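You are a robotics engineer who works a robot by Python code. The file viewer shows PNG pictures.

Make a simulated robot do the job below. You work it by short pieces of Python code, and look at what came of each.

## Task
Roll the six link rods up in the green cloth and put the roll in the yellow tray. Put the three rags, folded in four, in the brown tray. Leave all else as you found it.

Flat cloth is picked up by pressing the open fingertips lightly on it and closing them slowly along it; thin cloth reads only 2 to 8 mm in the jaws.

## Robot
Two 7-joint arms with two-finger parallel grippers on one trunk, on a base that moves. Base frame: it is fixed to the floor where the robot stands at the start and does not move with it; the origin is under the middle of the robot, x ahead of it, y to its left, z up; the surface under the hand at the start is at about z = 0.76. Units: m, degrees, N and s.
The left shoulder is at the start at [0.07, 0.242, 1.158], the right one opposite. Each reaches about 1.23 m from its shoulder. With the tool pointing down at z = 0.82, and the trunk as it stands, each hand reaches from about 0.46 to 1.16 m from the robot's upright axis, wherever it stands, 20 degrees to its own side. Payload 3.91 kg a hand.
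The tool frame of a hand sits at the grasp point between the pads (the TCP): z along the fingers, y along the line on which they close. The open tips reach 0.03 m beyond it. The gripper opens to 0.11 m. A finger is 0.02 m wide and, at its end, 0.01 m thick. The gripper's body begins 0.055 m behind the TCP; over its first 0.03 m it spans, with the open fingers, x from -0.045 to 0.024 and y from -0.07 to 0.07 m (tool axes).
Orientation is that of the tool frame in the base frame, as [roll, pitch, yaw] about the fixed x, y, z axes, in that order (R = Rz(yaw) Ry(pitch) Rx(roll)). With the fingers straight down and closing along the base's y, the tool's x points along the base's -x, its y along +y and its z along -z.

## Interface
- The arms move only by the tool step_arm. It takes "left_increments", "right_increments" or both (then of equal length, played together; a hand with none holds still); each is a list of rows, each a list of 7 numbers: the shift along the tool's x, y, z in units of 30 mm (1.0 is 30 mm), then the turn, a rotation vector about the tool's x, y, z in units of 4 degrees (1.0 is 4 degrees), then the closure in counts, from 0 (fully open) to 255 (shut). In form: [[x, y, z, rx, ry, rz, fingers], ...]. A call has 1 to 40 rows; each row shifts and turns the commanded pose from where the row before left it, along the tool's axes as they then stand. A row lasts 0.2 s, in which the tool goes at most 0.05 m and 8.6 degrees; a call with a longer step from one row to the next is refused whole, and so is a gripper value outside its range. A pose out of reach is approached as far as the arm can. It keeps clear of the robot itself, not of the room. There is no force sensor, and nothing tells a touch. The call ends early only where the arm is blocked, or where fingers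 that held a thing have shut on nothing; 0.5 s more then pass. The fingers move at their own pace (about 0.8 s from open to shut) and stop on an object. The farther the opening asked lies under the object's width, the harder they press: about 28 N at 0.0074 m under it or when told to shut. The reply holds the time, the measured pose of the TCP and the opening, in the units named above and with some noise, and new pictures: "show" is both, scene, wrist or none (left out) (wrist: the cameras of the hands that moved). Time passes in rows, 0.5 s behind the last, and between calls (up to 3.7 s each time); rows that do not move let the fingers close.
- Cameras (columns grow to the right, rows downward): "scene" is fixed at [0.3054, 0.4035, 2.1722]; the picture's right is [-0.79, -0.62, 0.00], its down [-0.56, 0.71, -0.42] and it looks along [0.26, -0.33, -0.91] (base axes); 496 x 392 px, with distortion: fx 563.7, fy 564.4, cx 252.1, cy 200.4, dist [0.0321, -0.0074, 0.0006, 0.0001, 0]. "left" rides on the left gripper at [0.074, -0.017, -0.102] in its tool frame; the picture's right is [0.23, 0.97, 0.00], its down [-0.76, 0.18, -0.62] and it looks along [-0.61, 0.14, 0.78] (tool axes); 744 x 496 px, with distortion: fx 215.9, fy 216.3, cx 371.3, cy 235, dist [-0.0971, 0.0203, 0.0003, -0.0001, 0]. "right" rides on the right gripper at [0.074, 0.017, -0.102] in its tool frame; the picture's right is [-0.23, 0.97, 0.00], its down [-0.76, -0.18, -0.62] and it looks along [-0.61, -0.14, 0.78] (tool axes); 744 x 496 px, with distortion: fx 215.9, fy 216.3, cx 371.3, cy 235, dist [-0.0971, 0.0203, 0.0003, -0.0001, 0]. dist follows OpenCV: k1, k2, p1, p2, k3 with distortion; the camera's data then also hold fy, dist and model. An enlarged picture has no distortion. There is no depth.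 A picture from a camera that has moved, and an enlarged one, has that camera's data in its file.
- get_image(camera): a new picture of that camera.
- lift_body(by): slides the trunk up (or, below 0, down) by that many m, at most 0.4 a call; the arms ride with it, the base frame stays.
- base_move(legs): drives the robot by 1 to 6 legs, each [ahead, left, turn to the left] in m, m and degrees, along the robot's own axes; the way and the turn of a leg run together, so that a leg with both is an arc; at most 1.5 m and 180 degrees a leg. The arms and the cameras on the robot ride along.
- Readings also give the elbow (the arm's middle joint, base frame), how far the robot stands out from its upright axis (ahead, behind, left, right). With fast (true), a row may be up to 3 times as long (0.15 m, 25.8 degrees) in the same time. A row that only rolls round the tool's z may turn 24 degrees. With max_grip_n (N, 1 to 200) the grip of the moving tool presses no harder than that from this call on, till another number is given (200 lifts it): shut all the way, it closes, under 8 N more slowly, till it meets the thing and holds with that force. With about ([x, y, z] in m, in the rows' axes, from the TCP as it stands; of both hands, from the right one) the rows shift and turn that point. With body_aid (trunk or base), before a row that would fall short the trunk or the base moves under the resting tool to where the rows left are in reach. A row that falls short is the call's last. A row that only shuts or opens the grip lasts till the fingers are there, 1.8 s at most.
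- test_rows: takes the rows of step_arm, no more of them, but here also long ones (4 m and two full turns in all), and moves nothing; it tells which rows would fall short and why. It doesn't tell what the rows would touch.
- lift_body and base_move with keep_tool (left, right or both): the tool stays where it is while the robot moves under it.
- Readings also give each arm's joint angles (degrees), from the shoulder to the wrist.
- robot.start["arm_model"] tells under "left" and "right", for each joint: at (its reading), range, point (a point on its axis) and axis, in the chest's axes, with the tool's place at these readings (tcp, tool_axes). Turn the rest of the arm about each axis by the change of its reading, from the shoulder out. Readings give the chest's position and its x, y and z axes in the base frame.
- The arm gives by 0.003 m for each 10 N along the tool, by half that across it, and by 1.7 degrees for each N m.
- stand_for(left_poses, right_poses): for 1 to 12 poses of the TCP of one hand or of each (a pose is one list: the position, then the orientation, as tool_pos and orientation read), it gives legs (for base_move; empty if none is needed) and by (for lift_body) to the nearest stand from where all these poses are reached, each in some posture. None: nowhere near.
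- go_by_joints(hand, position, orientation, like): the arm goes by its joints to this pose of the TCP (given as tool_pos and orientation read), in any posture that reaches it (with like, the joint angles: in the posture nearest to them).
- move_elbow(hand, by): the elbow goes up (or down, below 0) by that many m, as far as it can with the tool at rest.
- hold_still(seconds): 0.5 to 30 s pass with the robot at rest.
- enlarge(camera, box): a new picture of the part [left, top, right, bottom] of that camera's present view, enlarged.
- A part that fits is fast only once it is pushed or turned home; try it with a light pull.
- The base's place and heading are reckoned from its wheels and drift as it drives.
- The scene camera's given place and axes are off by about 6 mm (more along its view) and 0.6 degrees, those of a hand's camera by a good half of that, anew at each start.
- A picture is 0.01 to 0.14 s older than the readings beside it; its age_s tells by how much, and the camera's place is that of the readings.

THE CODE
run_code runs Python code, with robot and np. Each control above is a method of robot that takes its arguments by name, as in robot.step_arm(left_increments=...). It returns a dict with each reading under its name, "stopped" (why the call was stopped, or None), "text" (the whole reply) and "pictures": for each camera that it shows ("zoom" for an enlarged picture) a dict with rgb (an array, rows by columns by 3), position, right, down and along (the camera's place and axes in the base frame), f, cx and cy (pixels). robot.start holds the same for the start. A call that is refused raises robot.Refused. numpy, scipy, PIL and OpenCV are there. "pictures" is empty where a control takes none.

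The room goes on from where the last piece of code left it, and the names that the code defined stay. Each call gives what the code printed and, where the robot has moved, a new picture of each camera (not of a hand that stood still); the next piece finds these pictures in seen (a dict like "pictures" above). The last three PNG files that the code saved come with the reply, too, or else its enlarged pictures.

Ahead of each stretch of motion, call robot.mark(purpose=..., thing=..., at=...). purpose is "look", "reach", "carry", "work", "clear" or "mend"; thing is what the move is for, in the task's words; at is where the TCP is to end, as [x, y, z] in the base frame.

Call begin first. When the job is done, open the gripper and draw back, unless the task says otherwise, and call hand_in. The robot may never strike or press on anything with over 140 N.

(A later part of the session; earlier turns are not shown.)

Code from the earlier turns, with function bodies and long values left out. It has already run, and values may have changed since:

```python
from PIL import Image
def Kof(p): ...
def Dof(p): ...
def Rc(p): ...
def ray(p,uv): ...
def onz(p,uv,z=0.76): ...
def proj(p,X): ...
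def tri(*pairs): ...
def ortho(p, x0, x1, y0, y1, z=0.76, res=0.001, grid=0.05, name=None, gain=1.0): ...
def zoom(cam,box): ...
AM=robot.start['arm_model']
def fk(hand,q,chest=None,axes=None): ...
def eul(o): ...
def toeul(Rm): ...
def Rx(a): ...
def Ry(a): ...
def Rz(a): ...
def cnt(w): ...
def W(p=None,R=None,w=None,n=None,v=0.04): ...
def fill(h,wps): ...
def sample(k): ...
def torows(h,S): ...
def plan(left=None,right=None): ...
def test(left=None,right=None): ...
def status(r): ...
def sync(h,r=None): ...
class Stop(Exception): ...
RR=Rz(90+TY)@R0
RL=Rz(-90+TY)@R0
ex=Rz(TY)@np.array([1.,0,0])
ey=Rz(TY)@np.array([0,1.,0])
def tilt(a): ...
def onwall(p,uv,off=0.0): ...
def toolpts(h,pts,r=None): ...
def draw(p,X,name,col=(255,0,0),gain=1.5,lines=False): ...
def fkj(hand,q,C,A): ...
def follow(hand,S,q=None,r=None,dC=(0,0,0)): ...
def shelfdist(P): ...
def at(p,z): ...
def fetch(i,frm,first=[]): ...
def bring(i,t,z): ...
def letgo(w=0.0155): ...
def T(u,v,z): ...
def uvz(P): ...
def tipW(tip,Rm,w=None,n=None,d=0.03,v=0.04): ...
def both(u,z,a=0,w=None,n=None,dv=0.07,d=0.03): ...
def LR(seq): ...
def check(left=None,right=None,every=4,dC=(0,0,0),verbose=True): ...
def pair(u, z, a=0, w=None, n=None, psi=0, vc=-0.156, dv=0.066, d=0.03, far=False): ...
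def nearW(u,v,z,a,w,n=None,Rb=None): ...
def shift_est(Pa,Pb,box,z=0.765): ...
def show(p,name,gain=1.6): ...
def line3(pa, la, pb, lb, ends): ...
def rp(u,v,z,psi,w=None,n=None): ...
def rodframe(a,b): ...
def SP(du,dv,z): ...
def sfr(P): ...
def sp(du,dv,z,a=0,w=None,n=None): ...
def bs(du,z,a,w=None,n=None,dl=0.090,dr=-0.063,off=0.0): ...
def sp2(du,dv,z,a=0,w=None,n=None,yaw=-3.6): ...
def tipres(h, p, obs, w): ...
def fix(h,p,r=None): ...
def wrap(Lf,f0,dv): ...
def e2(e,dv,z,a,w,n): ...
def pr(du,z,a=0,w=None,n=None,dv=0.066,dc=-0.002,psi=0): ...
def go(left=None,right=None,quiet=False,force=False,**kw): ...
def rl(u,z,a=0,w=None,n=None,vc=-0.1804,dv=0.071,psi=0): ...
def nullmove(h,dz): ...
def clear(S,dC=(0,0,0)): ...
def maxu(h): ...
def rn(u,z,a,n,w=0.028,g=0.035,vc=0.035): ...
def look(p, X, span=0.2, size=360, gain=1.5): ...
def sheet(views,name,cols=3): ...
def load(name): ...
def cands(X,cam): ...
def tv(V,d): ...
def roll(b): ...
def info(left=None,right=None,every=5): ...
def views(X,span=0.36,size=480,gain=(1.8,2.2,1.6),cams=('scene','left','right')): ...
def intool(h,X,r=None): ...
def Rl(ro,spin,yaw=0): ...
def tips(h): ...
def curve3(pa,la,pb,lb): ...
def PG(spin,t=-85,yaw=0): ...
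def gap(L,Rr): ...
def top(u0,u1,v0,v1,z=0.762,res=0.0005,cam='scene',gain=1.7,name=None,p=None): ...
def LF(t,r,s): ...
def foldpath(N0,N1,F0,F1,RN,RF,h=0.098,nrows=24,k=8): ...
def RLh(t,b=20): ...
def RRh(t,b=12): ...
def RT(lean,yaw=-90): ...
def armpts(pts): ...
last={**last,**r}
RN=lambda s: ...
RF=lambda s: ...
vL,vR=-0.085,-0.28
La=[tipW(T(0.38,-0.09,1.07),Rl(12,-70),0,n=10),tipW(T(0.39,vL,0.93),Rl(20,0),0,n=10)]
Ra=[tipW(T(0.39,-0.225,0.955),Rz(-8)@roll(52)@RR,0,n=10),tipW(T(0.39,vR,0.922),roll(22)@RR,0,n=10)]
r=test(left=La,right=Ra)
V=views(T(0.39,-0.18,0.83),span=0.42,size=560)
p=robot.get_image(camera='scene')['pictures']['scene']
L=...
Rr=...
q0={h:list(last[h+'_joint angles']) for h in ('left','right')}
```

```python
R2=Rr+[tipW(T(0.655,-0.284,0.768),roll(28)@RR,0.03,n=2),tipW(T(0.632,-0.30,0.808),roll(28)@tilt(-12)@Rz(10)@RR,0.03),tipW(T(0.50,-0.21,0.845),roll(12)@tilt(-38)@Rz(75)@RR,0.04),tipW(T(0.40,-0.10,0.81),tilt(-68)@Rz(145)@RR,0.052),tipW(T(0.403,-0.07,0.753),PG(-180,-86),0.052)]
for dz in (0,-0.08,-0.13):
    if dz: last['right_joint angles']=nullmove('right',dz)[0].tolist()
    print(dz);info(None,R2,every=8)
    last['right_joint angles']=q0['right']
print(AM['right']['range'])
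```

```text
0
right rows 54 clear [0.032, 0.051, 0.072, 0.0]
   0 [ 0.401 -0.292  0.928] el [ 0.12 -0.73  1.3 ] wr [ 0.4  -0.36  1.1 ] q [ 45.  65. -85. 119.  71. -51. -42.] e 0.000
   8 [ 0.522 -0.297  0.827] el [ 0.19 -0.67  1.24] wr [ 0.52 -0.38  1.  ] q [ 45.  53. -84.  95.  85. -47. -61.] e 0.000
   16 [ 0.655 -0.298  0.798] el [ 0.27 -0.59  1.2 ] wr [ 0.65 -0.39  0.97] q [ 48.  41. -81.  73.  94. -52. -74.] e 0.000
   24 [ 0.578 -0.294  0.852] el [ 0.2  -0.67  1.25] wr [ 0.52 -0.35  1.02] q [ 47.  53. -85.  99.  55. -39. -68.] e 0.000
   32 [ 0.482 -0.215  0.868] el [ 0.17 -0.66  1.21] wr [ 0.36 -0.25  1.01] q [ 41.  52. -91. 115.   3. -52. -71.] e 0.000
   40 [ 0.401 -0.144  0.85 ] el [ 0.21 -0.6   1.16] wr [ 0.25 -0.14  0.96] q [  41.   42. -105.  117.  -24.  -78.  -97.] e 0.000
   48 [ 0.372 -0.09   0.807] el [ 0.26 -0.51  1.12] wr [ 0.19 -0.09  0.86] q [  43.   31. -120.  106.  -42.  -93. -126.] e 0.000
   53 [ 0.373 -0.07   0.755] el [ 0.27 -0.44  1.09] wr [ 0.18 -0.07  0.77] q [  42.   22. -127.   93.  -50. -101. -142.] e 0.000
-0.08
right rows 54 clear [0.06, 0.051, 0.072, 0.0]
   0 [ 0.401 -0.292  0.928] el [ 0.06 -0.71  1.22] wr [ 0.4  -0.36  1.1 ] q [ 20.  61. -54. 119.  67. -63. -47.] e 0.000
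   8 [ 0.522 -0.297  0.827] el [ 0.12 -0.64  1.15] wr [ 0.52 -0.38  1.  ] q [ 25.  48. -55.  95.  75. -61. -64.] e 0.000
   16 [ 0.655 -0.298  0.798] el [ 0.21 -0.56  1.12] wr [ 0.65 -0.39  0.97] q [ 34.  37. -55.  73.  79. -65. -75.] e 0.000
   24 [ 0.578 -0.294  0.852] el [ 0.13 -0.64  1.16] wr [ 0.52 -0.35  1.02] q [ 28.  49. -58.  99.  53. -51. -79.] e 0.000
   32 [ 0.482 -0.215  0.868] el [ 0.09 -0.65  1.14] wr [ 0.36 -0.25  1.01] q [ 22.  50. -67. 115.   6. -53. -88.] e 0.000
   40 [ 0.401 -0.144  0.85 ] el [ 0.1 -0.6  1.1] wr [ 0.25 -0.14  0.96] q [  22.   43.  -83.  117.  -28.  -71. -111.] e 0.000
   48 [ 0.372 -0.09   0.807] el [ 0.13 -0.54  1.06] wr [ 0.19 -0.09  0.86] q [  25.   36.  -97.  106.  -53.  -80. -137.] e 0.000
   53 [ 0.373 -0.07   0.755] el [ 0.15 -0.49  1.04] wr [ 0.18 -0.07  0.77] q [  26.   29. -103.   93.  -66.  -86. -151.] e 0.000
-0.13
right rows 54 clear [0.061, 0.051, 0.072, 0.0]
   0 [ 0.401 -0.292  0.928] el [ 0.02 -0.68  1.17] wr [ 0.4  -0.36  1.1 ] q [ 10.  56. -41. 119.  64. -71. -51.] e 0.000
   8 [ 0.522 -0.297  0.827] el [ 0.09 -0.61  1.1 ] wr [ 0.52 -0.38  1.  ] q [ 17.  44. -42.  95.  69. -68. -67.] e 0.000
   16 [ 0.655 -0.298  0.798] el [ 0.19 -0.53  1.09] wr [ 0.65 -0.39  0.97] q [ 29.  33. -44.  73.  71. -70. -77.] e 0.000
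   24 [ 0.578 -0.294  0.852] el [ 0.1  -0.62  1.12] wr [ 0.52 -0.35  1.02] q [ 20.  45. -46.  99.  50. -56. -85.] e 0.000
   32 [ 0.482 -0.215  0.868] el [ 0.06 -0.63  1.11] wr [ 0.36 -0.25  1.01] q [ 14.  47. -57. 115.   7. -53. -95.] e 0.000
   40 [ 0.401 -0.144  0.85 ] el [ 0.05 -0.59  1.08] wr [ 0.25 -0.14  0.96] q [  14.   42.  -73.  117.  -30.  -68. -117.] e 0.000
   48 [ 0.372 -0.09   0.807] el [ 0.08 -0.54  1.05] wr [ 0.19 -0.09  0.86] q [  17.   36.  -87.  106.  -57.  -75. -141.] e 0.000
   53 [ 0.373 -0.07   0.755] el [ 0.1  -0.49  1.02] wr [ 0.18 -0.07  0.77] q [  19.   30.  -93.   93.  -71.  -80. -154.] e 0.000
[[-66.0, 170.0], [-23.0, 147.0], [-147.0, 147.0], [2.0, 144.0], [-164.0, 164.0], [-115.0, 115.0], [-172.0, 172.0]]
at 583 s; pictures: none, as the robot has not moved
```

```python
robot.mark(purpose='carry',thing='blue rag',at=T(0.645,-0.18,0.80).tolist())
for h,by in (('left',-0.16),('right',-0.08)):
    r=robot.move_elbow(hand=h,by=by);last={**last,**r};print(r['stopped'],uvz(last[h+'_elbow']).round(3),uvz(tips(h)).round(3))
L=[tipW(T(0.455,-0.082,0.84),Rl(28,0),0,n=5),tipW(T(0.54,-0.081,0.795),Rl(32,0),0,n=5),tipW(T(0.645,-0.081,0.777),Rl(32,0),0,n=6)]
Rr=[tipW(T(0.455,-0.281,0.835),roll(25)@RR,0,n=5),tipW(T(0.54,-0.283,0.795),roll(28)@RR,0,n=5),tipW(T(0.645,-0.283,0.777),roll(28)@RR,0,n=6)]
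res=clear(plan(L,Rr));print({h:np.round(v[:4],3).tolist() for h,v in res.items()},gap(L,Rr))
assert min(v[0] for v in res.values())>0.02
go(L,Rr)
top(0.38,0.70,-0.36,0.0,name='t.png')
V=views(T(0.56,-0.18,0.77),span=0.40,size=560);sheet(V,'v.png')
```

```text
None [0.327 0.491 1.145] [ 0.388 -0.084  0.931]
None [ 0.047 -0.715  1.241] [ 0.389 -0.279  0.922]
{'left': [0.042, 0.061, 0.076, 0.0], 'right': [0.068, 0.061, 0.081, 0.0]} [0.196, 0.197, 0.198, 0.199, 0.199, 0.2, 0.201, 0.201, 0.202, 0.202, 0.203, 0.203, 0.203, 0.203, 0.203, 0.202]
clearance (shelf,wall,table,ik) {'left': [0.042, 0.061, 0.076, 0.0], 'right': [0.068, 0.061, 0.081, 0.0]}
left [0.6458, -0.0273, 0.8019] err mm [-1.8  1.7 -0.5] deg 0.6 w 0.0019 elbow [0.332, 0.441, 1.133] q [44.4, 25.5, -77.9, 78.5, 73.2, -48.2, -43.3]
right [0.661, -0.2598, 0.8036] err mm [0.4 0.8 0.1] deg 0.4 w 0.0019 elbow [0.228, -0.56, 1.131] q [32.9, 39.0, -54.9, 77.6, 77.9, -63.8, -73.1]
t 590.9 stopped None chest [-0.0822, -0.0023, 1.4871]
at 591 s; pictures: scene, right, left, t.png, v.png
```

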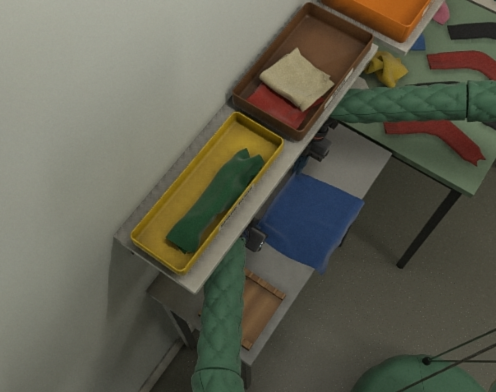

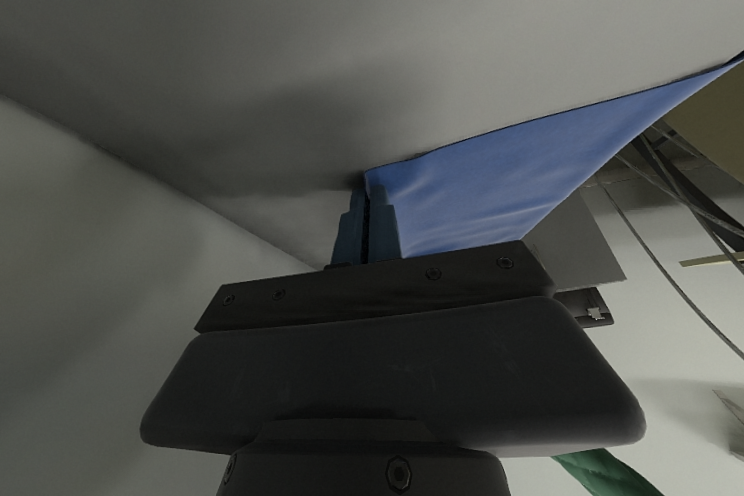

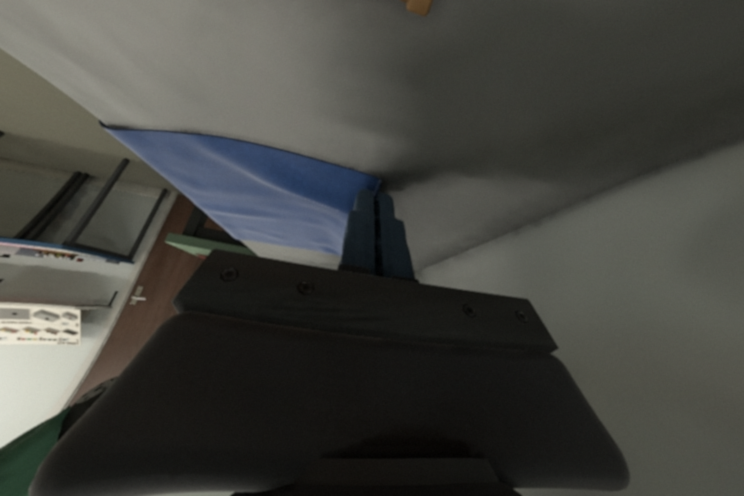

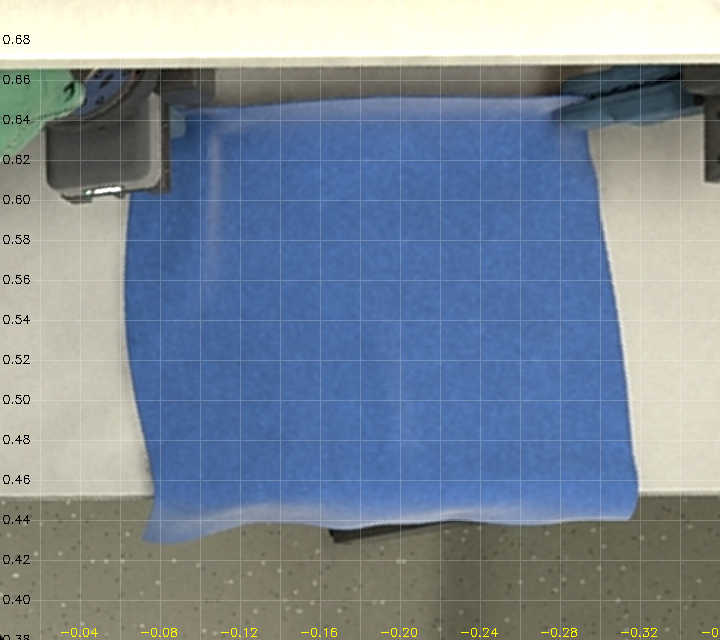

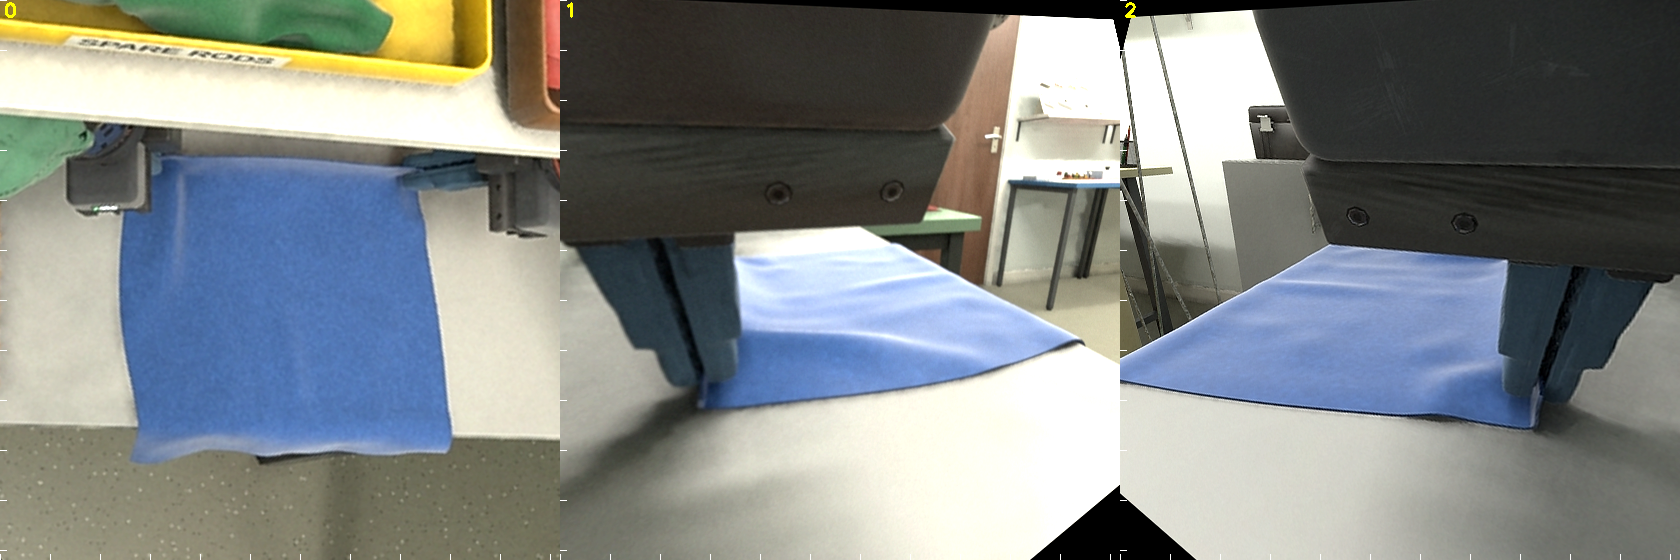

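```python
V=views(T(0.445,-0.085,0.762),span=0.14,size=560);sheet(V,'v.png')
V2=views(T(0.64,-0.085,0.772),span=0.12,size=560,cams=('scene','left'))+views(T(0.64,-0.285,0.772),span=0.12,size=560,cams=('right',));sheet(V2,'v2.png')
```

```text
at 591 s; pictures: v.png, v2.png
```

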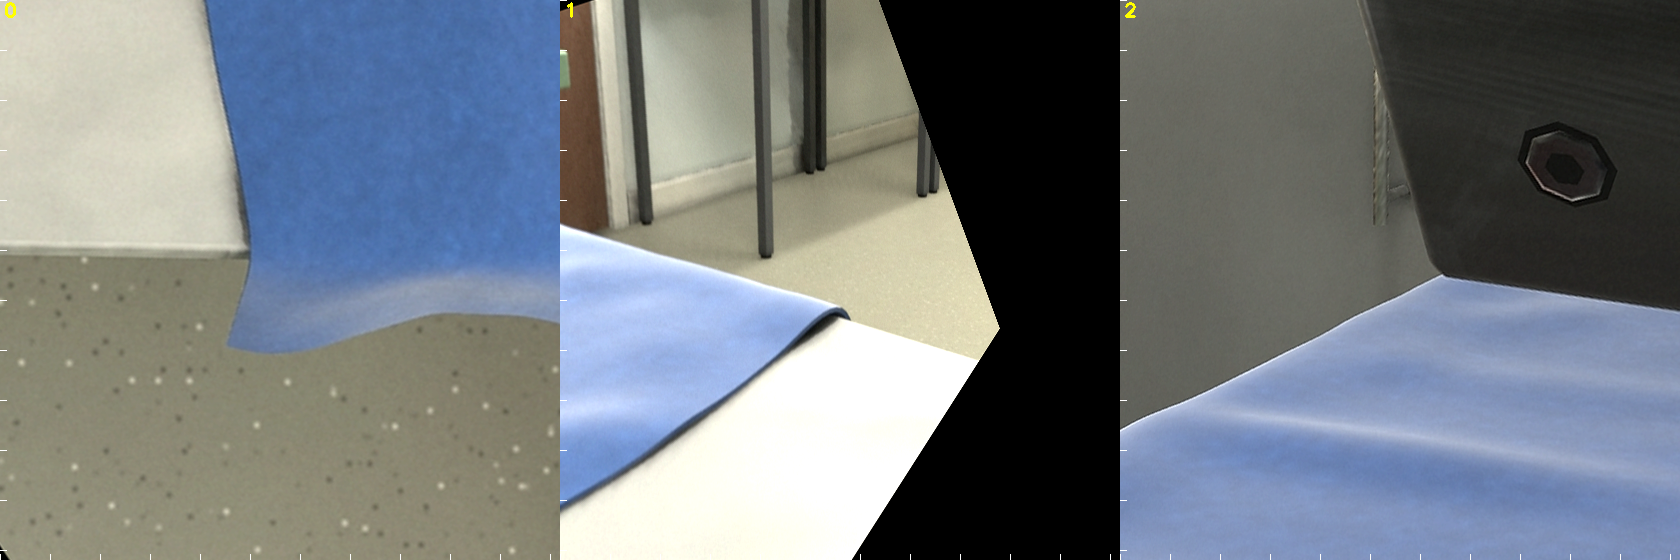

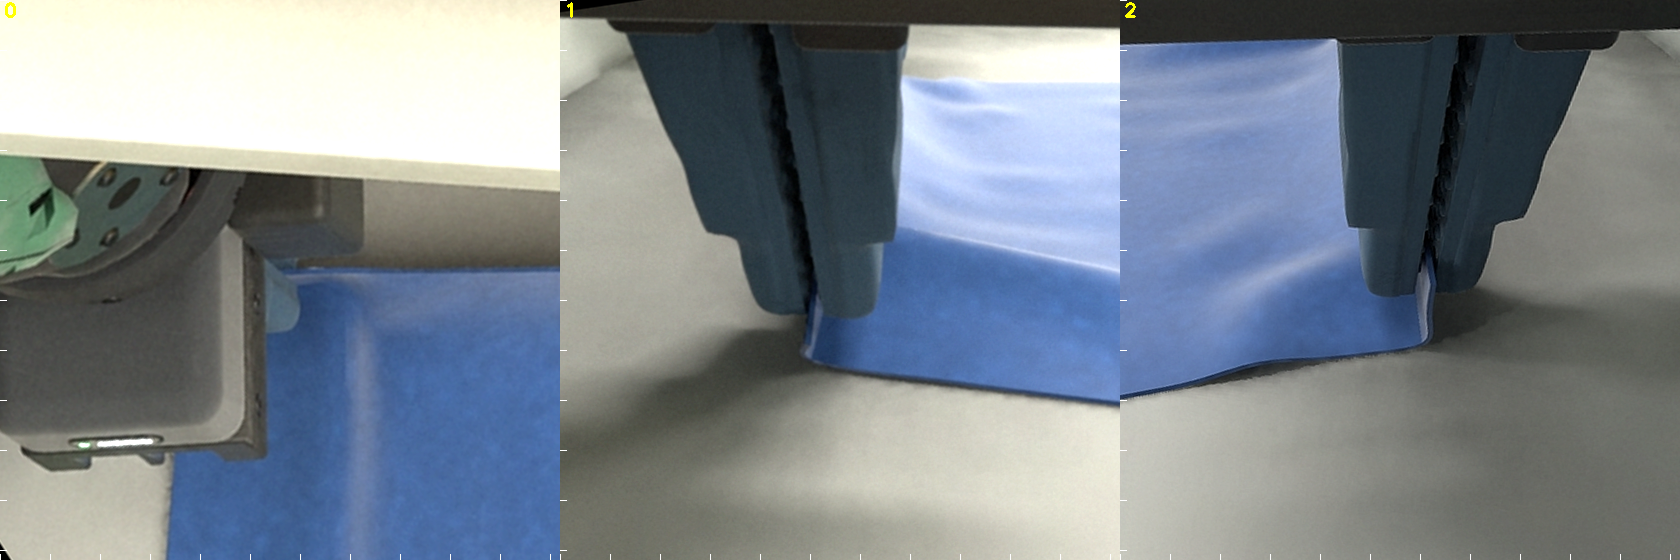

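```python
robot.mark(purpose='carry',thing='blue rag',at=tipW(T(0.654,-0.284,0.769),roll(28)@RR)['p'].tolist())
go([tipW(T(0.651,-0.081,0.776),Rl(32,0),0,n=2)],[tipW(T(0.655,-0.284,0.769),roll(28)@RR,0,n=2)],quiet=True)
robot.mark(purpose='reach',thing='blue rag',at=tipW(T(0.403,-0.087,0.753),PG(-180,-86))['p'].tolist())
R2=[tipW(T(0.655,-0.284,0.769),roll(28)@RR,0.03,n=2),tipW(T(0.636,-0.302,0.808),roll(28)@tilt(-12)@Rz(10)@RR,0.03),tipW(T(0.50,-0.21,0.845),roll(12)@tilt(-38)@Rz(75)@RR,0.04),tipW(T(0.40,-0.11,0.81),tilt(-68)@Rz(145)@RR,0.052),tipW(T(0.403,-0.087,0.753),PG(-180,-86),0.052)]
res=clear(plan(None,R2));print({h:np.round(v[:4],3).tolist() for h,v in res.items()})
assert res['right'][0]>0.02
go(None,R2)
top(0.38,0.70,-0.36,0.0,name='t.png')
V=views(T(0.445,-0.085,0.758),span=0.14,size=560);sheet(V,'v.png')
```

```text
{'right': [0.059, 0.051, 0.073, 0.0]}
clearance (shelf,wall,table,ik) {'right': [0.059, 0.051, 0.073, 0.0]}
left [0.6515, -0.0262, 0.8013] err mm [-2.1  2.5 -0.1] deg 0.6 w 0.0019 elbow [0.335, 0.436, 1.133] q [44.6, 24.9, -77.6, 77.1, 73.9, -48.4, -44.3]
right [0.3769, -0.0663, 0.7542] err mm [-0.4 -0.3 -0.9] deg 0.2 w 0.0519 elbow [0.172, -0.492, 1.049] q [25.6, 31.2, -103.1, 93.8, -67.1, -85.9, -150.2]
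t 601.2 stopped None chest [-0.0857, -0.0005, 1.4865]
at 601 s; pictures: scene, right, left, t.png, v.png
```

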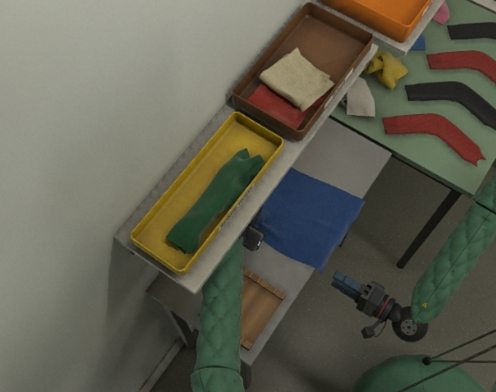

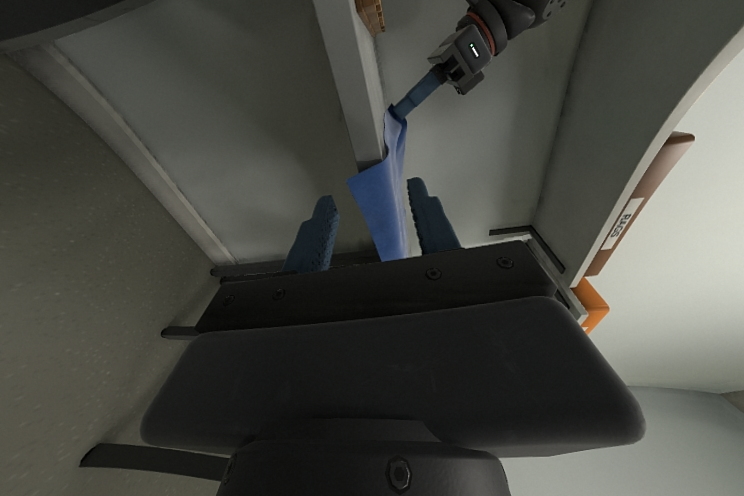

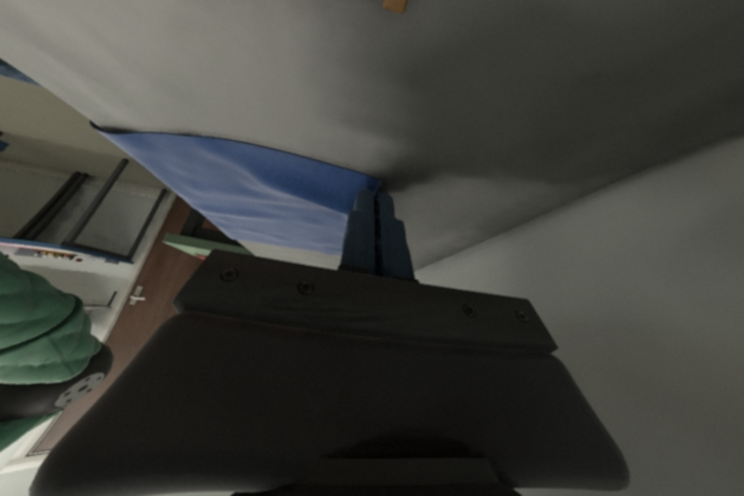

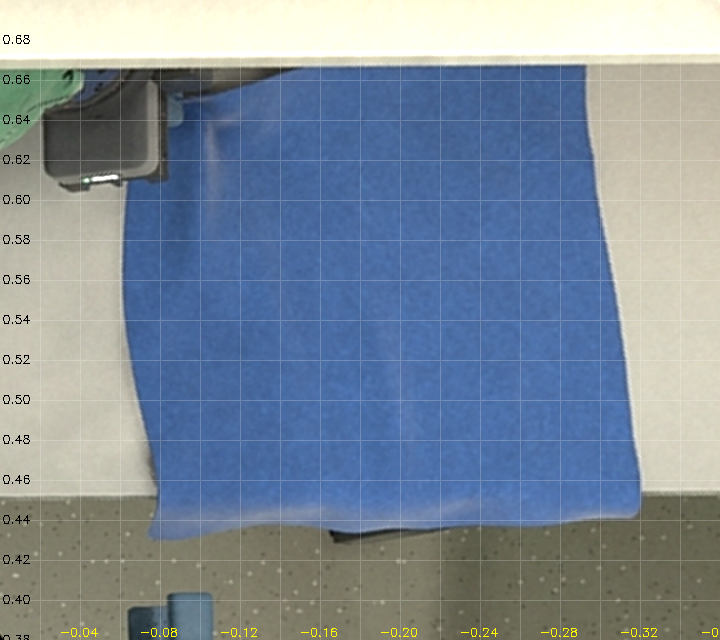

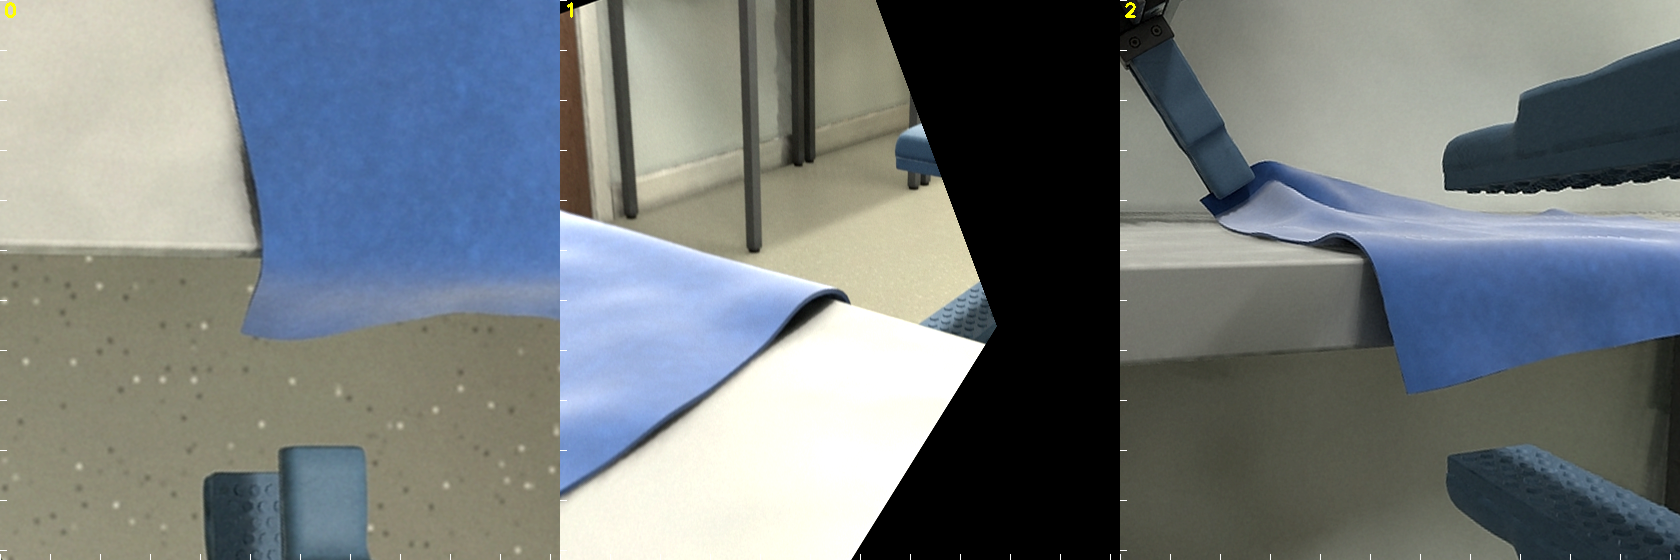

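```python
X,e=tv(V,{0:(241,332),2:(1408-1120,393)});print('corner',uvz(X).round(4),e)
X2,e=tv(V,{0:(262,262),2:(1364-1120,250)});print('side at edge',uvz(X2).round(4),e)
for pt in ([0,0.026,0.03],[0,-0.026,0.03]): print(uvz(toolpts('right',[pt])[0]).round(4))
V2=views(T(0.655,-0.075,0.772),span=0.10,size=560,cams=('left','right'))+views(T(0.66,-0.22,0.765),span=0.2,size=560,cams=('right',));sheet(V2,'v2.png')
```

```text
corner [ 0.4337 -0.0829  0.7322] [0.3, 0.3]
side at edge [ 0.4489 -0.0773  0.7656] [0.4, 0.4]
[ 0.4043 -0.0872  0.7782]
[ 0.4008 -0.0872  0.7263]
at 601 s; pictures: v2.png
```

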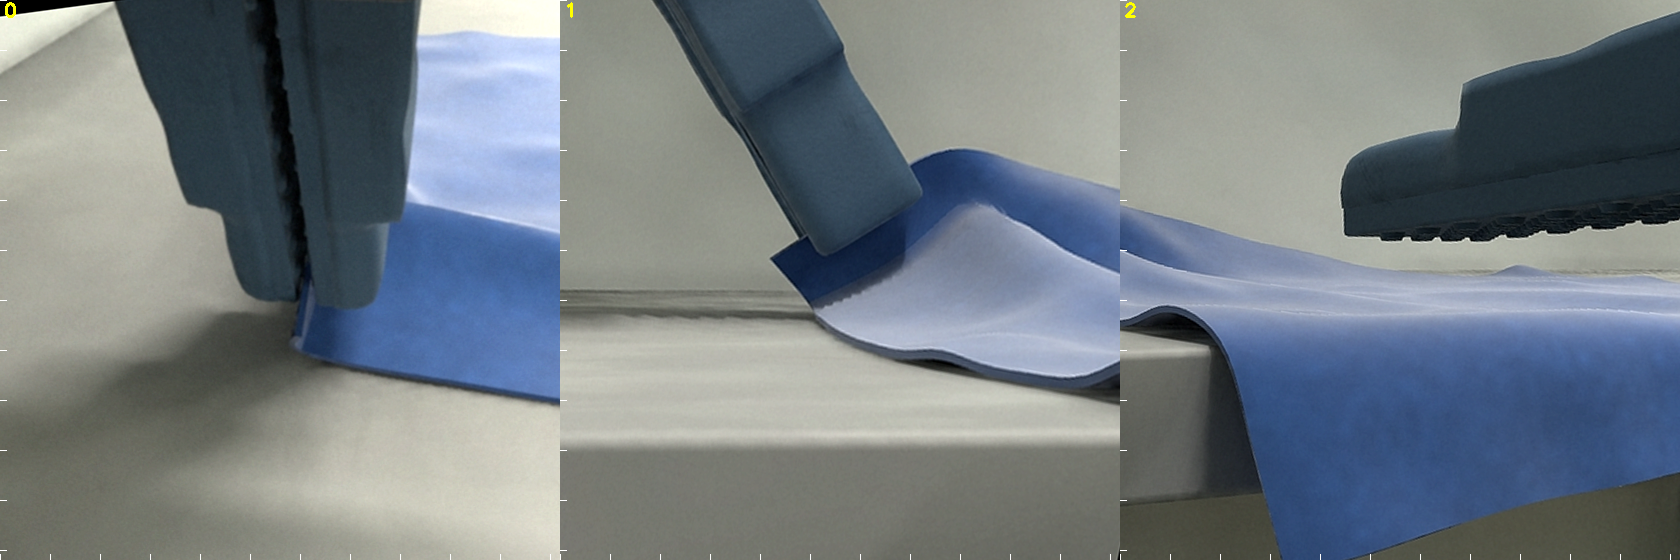

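```python
robot.mark(purpose='reach',thing='blue rag',at=tipW(T(0.427,-0.090,0.763),PG(-180,-86))['p'].tolist())
R3=[tipW(T(0.425,-0.090,0.748),PG(-180,-86),0.052,n=2),tipW(T(0.4475,-0.090,0.749),PG(-180,-86),0.052,n=2),tipW(T(0.441,-0.090,0.761),PG(-180,-86),0.045,n=2),tipW(T(0.433,-0.090,0.767),PG(-180,-86),0.030,n=2),tipW(T(0.429,-0.090,0.767),PG(-180,-86),0.016,n=2)]
go(None,R3)
V=views(T(0.43,-0.085,0.762),span=0.12,size=560);sheet(V,'v.png')
```

```text
clearance (shelf,wall,table,ik) {'right': [0.341, 0.408, 9.0, 0.0]}
left [0.6513, -0.0263, 0.8014] err mm [-2.3  2.4 -0. ] deg 0.6 w 0.0019 elbow [0.335, 0.436, 1.133] q [44.6, 24.9, -77.6, 77.2, 73.8, -48.4, -44.3]
right [0.4033, -0.068, 0.768] err mm [-0.2 -0.4 -1.1] deg 0.2 w 0.016 elbow [0.181, -0.498, 1.057] q [26.8, 31.8, -101.4, 94.8, -65.8, -83.9, -151.4]
t 603.5 stopped None chest [-0.0857, -0.0007, 1.4865]
at 604 s; pictures: scene, right, v.png
```

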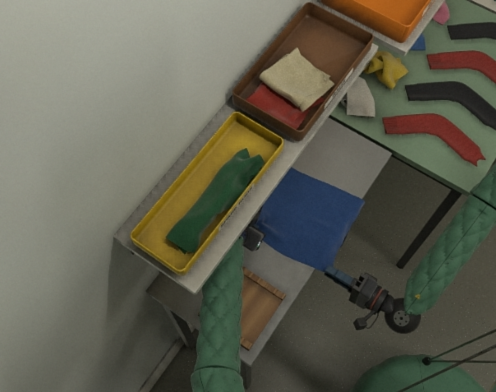

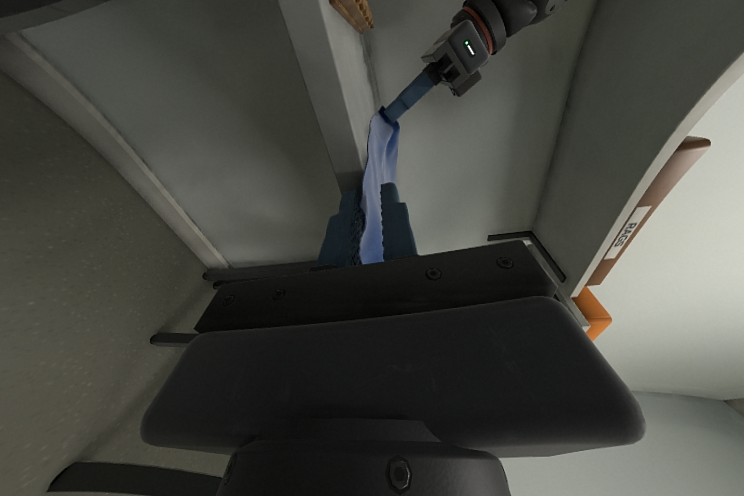

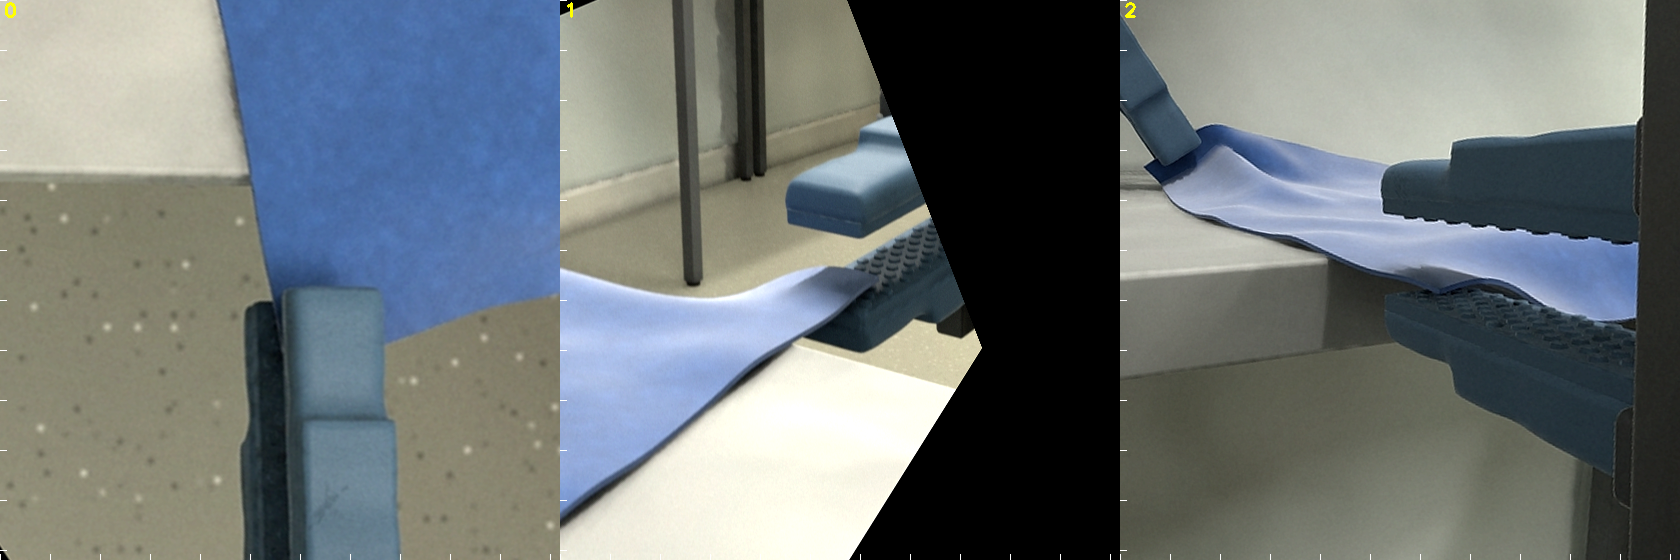

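```python
robot.mark(purpose='reach',thing='blue rag',at=tipW(T(0.430,-0.090,0.762),PG(-180,-86))['p'].tolist())
go(None,[tipW(T(0.430,-0.090,0.762),PG(-180,-86),0,n=2),W(n=3)],max_grip_n=25)
top(0.38,0.70,-0.36,0.0,name='t.png')
V=views(T(0.675,-0.28,0.765),span=0.14,size=560)+views(T(0.44,-0.31,0.76),span=0.14,size=560);sheet(V,'v.png')
```

```text
clearance (shelf,wall,table,ik) {'right': [0.351, 0.426, 9.0, 0.0]}
left [0.6513, -0.0263, 0.8014] err mm [-2.3  2.4 -0. ] deg 0.6 w 0.0019 elbow [0.335, 0.436, 1.133] q [44.6, 25.0, -77.6, 77.2, 73.8, -48.4, -44.3]
right [0.4039, -0.0678, 0.7628] err mm [-0.6 -0.3 -1.3] deg 0.4 w 0.0019 elbow [0.184, -0.494, 1.056] q [27.2, 31.4, -102.2, 93.9, -65.6, -84.3, -150.9]
t 604.6 stopped None chest [-0.0857, -0.0007, 1.4864]
at 605 s; pictures: scene, right, t.png, v.png
```

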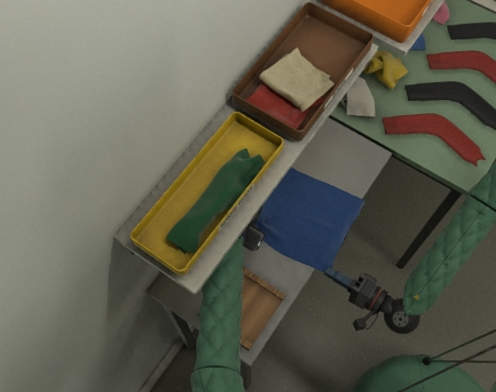

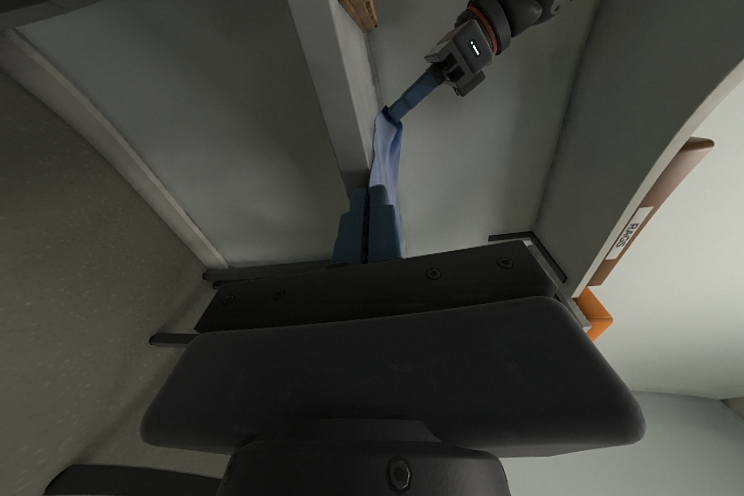

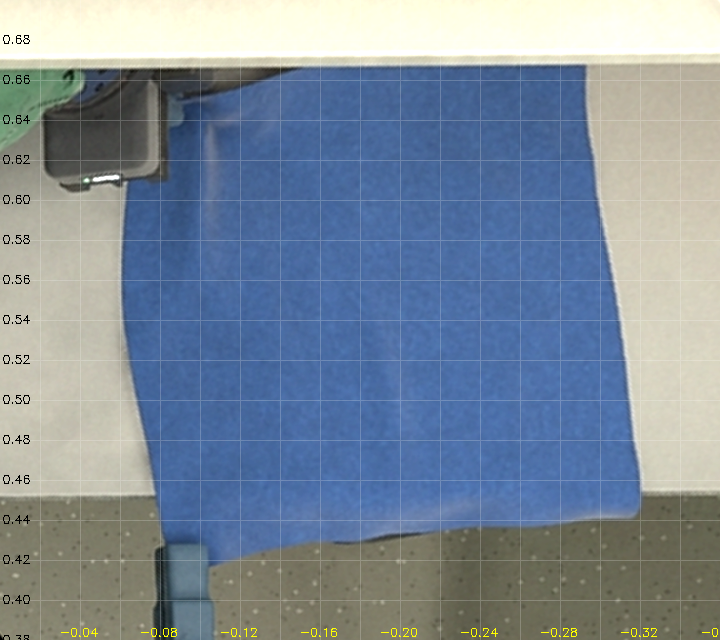

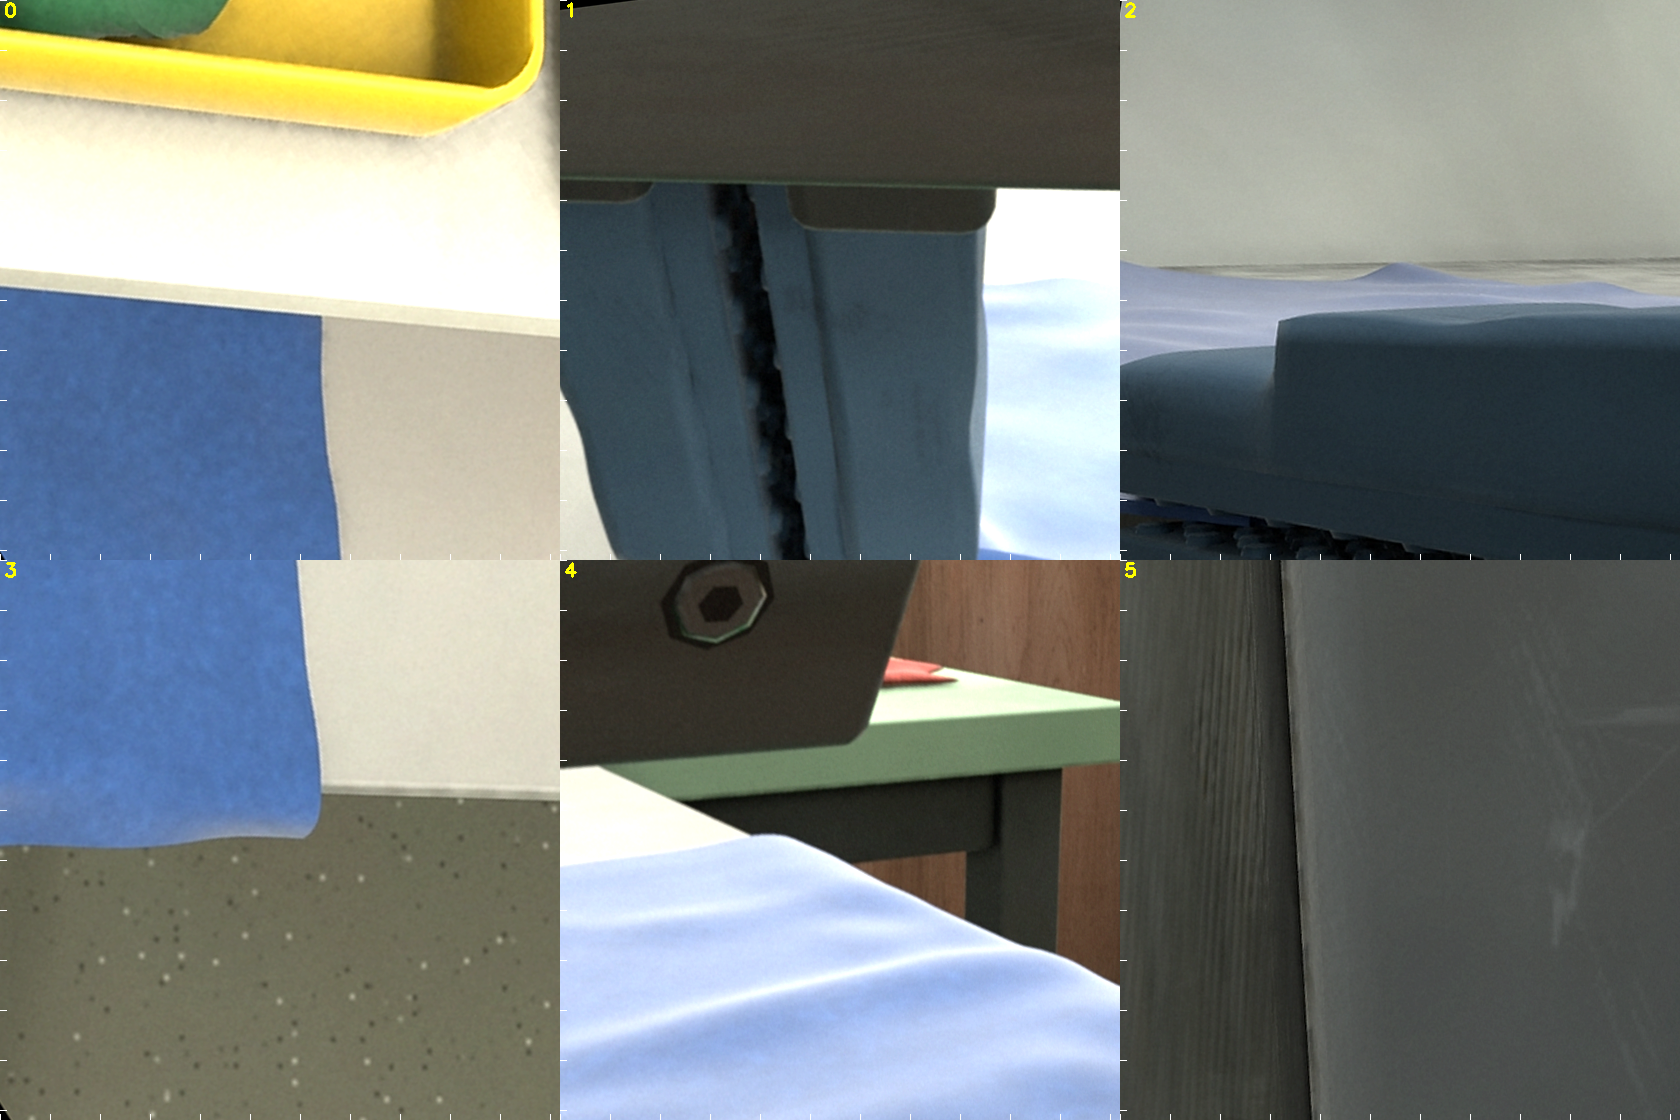

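```python
N0=T(0.430,-0.090,0.762);F0=T(0.651,-0.081,0.776)
N1=T(0.447,-0.312,0.779);F1=T(0.663,-0.277,0.775)
RN=lambda s:PG(-180+150*s,-86+8*np.sin(np.pi*s)+8*s)
for tm,te,re,se in ((-30,-15,6,-150),(-25,-12,0,-150),(-20,-10,-5,-140),(-25,-12,-10,-160)):
    RF=lambda s:LF(np.interp(s,[0,.25,.5,.75,1],[0,tm*0.8,tm,(tm*1.2+te*0.8)/2,te]),-32+(32+re)*min(1,s*1.15),se*s)
    Nn,Ff=foldpath(N0,N1,F0,F1,RN,RF)
    S=plan(Ff,Nn);print((tm,te,re,se),len(S['left']),{h:np.round(v[:4],3).tolist() for h,v in clear(S).items()},max(gap(Ff,Nn)),follow('left',S['left'])[-1][0].round(0))
```

```text
(-30, -15, 6, -150) 24 {'left': [0.023, 0.055, 0.079, 0.0], 'right': [0.257, 0.397, 9.0, 0.0]} 0.221 [ 31. -15. -44.  54.  -4. -81. 110.]
(-25, -12, 0, -150) 24 {'left': [0.017, 0.049, 0.083, 0.0], 'right': [0.257, 0.397, 9.0, 0.0]} 0.221 [ 31. -12. -45.  56.   5. -79. 109.]
(-20, -10, -5, -140) 24 {'left': [0.013, 0.047, 0.084, 0.0], 'right': [0.257, 0.397, 9.0, 0.0]} 0.221 [ 34.  -9. -51.  57.  16. -76. 100.]
(-25, -12, -10, -160) 24 {'left': [0.023, 0.05, 0.075, 0.0], 'right': [0.257, 0.397, 9.0, 0.0]} 0.221 [ 27. -11. -39.  61.   8. -73. 112.]
at 605 s; pictures: none, as the robot has not moved
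```

```python
def prof(h,s):
    C=np.array(last['chest position']);A=np.array(last['chest axes']).T;out=[]
    for (q,el,wr,e) in follow(h,s):
        F,rad=armpts(fkj(h,q,C,A)[2]);out.append(round(float(min(shelfdist(F)-rad)),3))
    return out
for tl,re,se in (([0,-26,-36,-32,-20],0,-150),([0,-28,-38,-34,-20],-10,-155),([0,-28,-38,-34,-22],-15,-155),([0,-28,-38,-34,-22],6,-155)):
    RF=lambda s:LF(np.interp(s,[0,.25,.5,.75,1],tl),-32+(32+re)*s,se*s)
    Nn,Ff=foldpath(N0,N1,F0,F1,RN,RF)
    S=plan(Ff,Nn);print((tl,re,se),len(S['left']),{h:np.round(v[:4],3).tolist() for h,v in clear(S).items()},follow('left',S['left'])[-1][0].round(0),uvz(follow('left',S['left'])[-1][1]).round(2));print(prof('left',S['left']))
```

```text
([0, -26, -36, -32, -20], 0, -150) 24 {'left': [0.043, 0.057, 0.07, 0.0], 'right': [0.257, 0.397, 9.0, 0.0]} [ 25. -16. -37.  60. -11. -74. 105.] [0.22 0.06 1.03]
[0.042, 0.043, 0.045, 0.051, 0.057, 0.06, 0.058, 0.054, 0.05, 0.048, 0.047, 0.048, 0.046, 0.045, 0.043, 0.045, 0.048, 0.052, 0.054, 0.058, 0.063, 0.071, 0.081, 0.091]
([0, -28, -38, -34, -20], -10, -155) 24 {'left': [0.046, 0.058, 0.067, 0.0], 'right': [0.257, 0.397, 9.0, 0.0]} [ 20. -17. -29.  64.  -7. -68. 100.] [0.19 0.06 1.02]
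[0.044, 0.046, 0.049, 0.057, 0.064, 0.069, 0.067, 0.062, 0.058, 0.057, 0.056, 0.057, 0.056, 0.054, 0.053, 0.054, 0.057, 0.061, 0.062, 0.065, 0.069, 0.076, 0.085, 0.095]
([0, -28, -38, -34, -22], -15, -155) 24 {'left': [0.046, 0.058, 0.058, 0.0], 'right': [0.257, 0.397, 9.0, 0.0]} [ 19. -16. -28.  66.  -4. -64.  97.] [0.17 0.07 1.01]
[0.044, 0.046, 0.05, 0.058, 0.065, 0.071, 0.068, 0.064, 0.06, 0.059, 0.058, 0.059, 0.058, 0.057, 0.056, 0.057, 0.06, 0.064, 0.066, 0.069, 0.075, 0.082, 0.092, 0.102]
([0, -28, -38, -34, -22], 6, -155) 24 {'left': [0.043, 0.058, 0.067, 0.0], 'right': [0.257, 0.397, 9.0, 0.0]} [ 25. -18. -36.  57. -19. -76. 112.] [0.22 0.04 1.04]
[0.042, 0.043, 0.046, 0.054, 0.06, 0.064, 0.061, 0.057, 0.052, 0.051, 0.051, 0.053, 0.051, 0.05, 0.048, 0.049, 0.052, 0.056, 0.058, 0.061, 0.066, 0.075, 0.084, 0.094]
at 605 s; pictures: none, as the robot has not moved
```

```python
RF=lambda s:LF(np.interp(s,[0,.25,.5,.75,1],[0,-26,-36,-32,-18]),-32+(32+0)*s,-150*s)
Nn,Ff=foldpath(N0,N1,F0,F1,RN,RF)
test(Ff,Nn);info(Ff,Nn,every=4)
```

```text
24 rows: every row is in reach
left rows 24 clear [0.043, 0.057, 0.073, 0.0]
   0 [ 0.649 -0.072  0.81 ] el [0.36 0.41 1.13] wr [0.64 0.03 0.97] q [ 44.  25. -78.  78.  68. -46. -36.] e 0.000
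   4 [ 0.643 -0.104  0.844] el [0.34 0.4  1.1 ] wr [ 0.58 -0.02  1.  ] q [ 40.  23. -73.  87.  37. -49.   3.] e 0.000
   8 [ 0.641 -0.143  0.874] el [0.3  0.36 1.06] wr [ 0.55 -0.08  1.03] q [ 34.  18. -65.  89.  19. -58.  29.] e 0.000
   12 [ 0.64  -0.18   0.884] el [0.26 0.29 1.02] wr [ 0.53 -0.13  1.03] q [ 28.  10. -58.  88.   6. -64.  50.] e 0.000
   16 [ 0.644 -0.22   0.872] el [0.23 0.2  1.01] wr [ 0.54 -0.19  1.03] q [ 25.   1. -50.  82.  -2. -70.  69.] e 0.000
   20 [ 0.649 -0.257  0.842] el [0.22 0.11 1.01] wr [ 0.57 -0.24  1.01] q [ 24.  -9. -42.  71.  -6. -74.  88.] e 0.000
   23 [ 0.654 -0.277  0.804] el [0.23 0.06 1.04] wr [ 0.6  -0.28  0.98] q [ 25. -16. -36.  59.  -9. -75. 104.] e 0.000
right rows 24 clear [0.257, 0.397, 9.0, 0.0]
   0 [ 0.401 -0.097  0.775] el [ 0.16 -0.52  1.06] wr [ 0.21 -0.1   0.79] q [  27.   33. -101.   96.  -64.  -83. -146.] e 0.000
   4 [ 0.404 -0.131  0.82 ] el [ 0.14 -0.57  1.09] wr [ 0.22 -0.13  0.85] q [  26.   39.  -96.  105.  -59.  -78. -126.] e 0.000
   8 [ 0.407 -0.172  0.86 ] el [ 0.11 -0.61  1.12] wr [ 0.22 -0.17  0.91] q [  25.   45.  -91.  113.  -55.  -74. -106.] e 0.000
   12 [ 0.41  -0.211  0.876] el [ 0.08 -0.64  1.14] wr [ 0.23 -0.21  0.93] q [ 22.  50. -86. 115. -53. -69. -82.] e 0.000
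   16 [ 0.414 -0.253  0.865] el [ 0.06 -0.66  1.15] wr [ 0.23 -0.25  0.92] q [ 19.  53. -82. 114. -55. -65. -54.] e 0.000
   20 [ 0.416 -0.292  0.83 ] el [ 0.03 -0.66  1.15] wr [ 0.23 -0.29  0.88] q [ 15.  54. -78. 108. -62. -61. -23.] e 0.000
   23 [ 0.418 -0.312  0.785] el [ 0.02 -0.65  1.13] wr [ 0.23 -0.31  0.82] q [ 12.  52. -76. 101. -68. -59.   3.] e 0.000
at 605 s; pictures: scene
```

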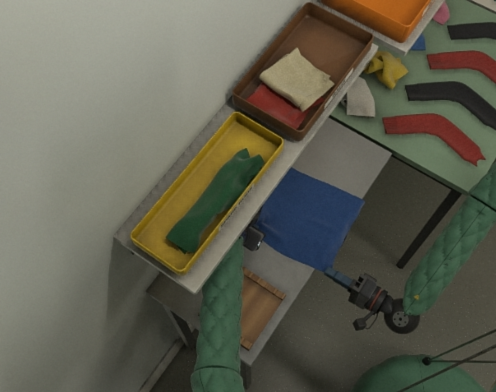

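```python
robot.mark(purpose='work',thing='blue rag',at=Nn[-1]['p'].tolist())
go(Ff[:7],Nn[:7])
top(0.38,0.70,-0.36,0.0,name='t.png')
V=views(T(0.665,-0.265,0.79),span=0.16,size=560)+views(T(0.45,-0.29,0.785),span=0.16,size=560);sheet(V,'v.png')
```

```text
clearance (shelf,wall,table,ik) {'left': [0.043, 0.057, 0.083, 0.0], 'right': [0.257, 0.397, 9.0, 0.0]}
left [0.6571, -0.2197, 0.8402] err mm [-5.5  0.9 -1.6] deg 0.9 w 0.0019 elbow [0.206, 0.134, 1.01] q [23.1, -8.7, -42.8, 72.4, -5.7, -75.5, 88.2]
right [0.4365, -0.2687, 0.8309] err mm [ 4.5 -0.4  1.1] deg 0.4 w 0.0019 elbow [0.066, -0.656, 1.15] q [14.4, 53.5, -77.3, 108.6, -62.3, -60.8, -23.1]
t 609.4 stopped None chest [-0.0875, -0.0069, 1.4872]
at 609 s; pictures: scene, right, left, t.png, v.png
```

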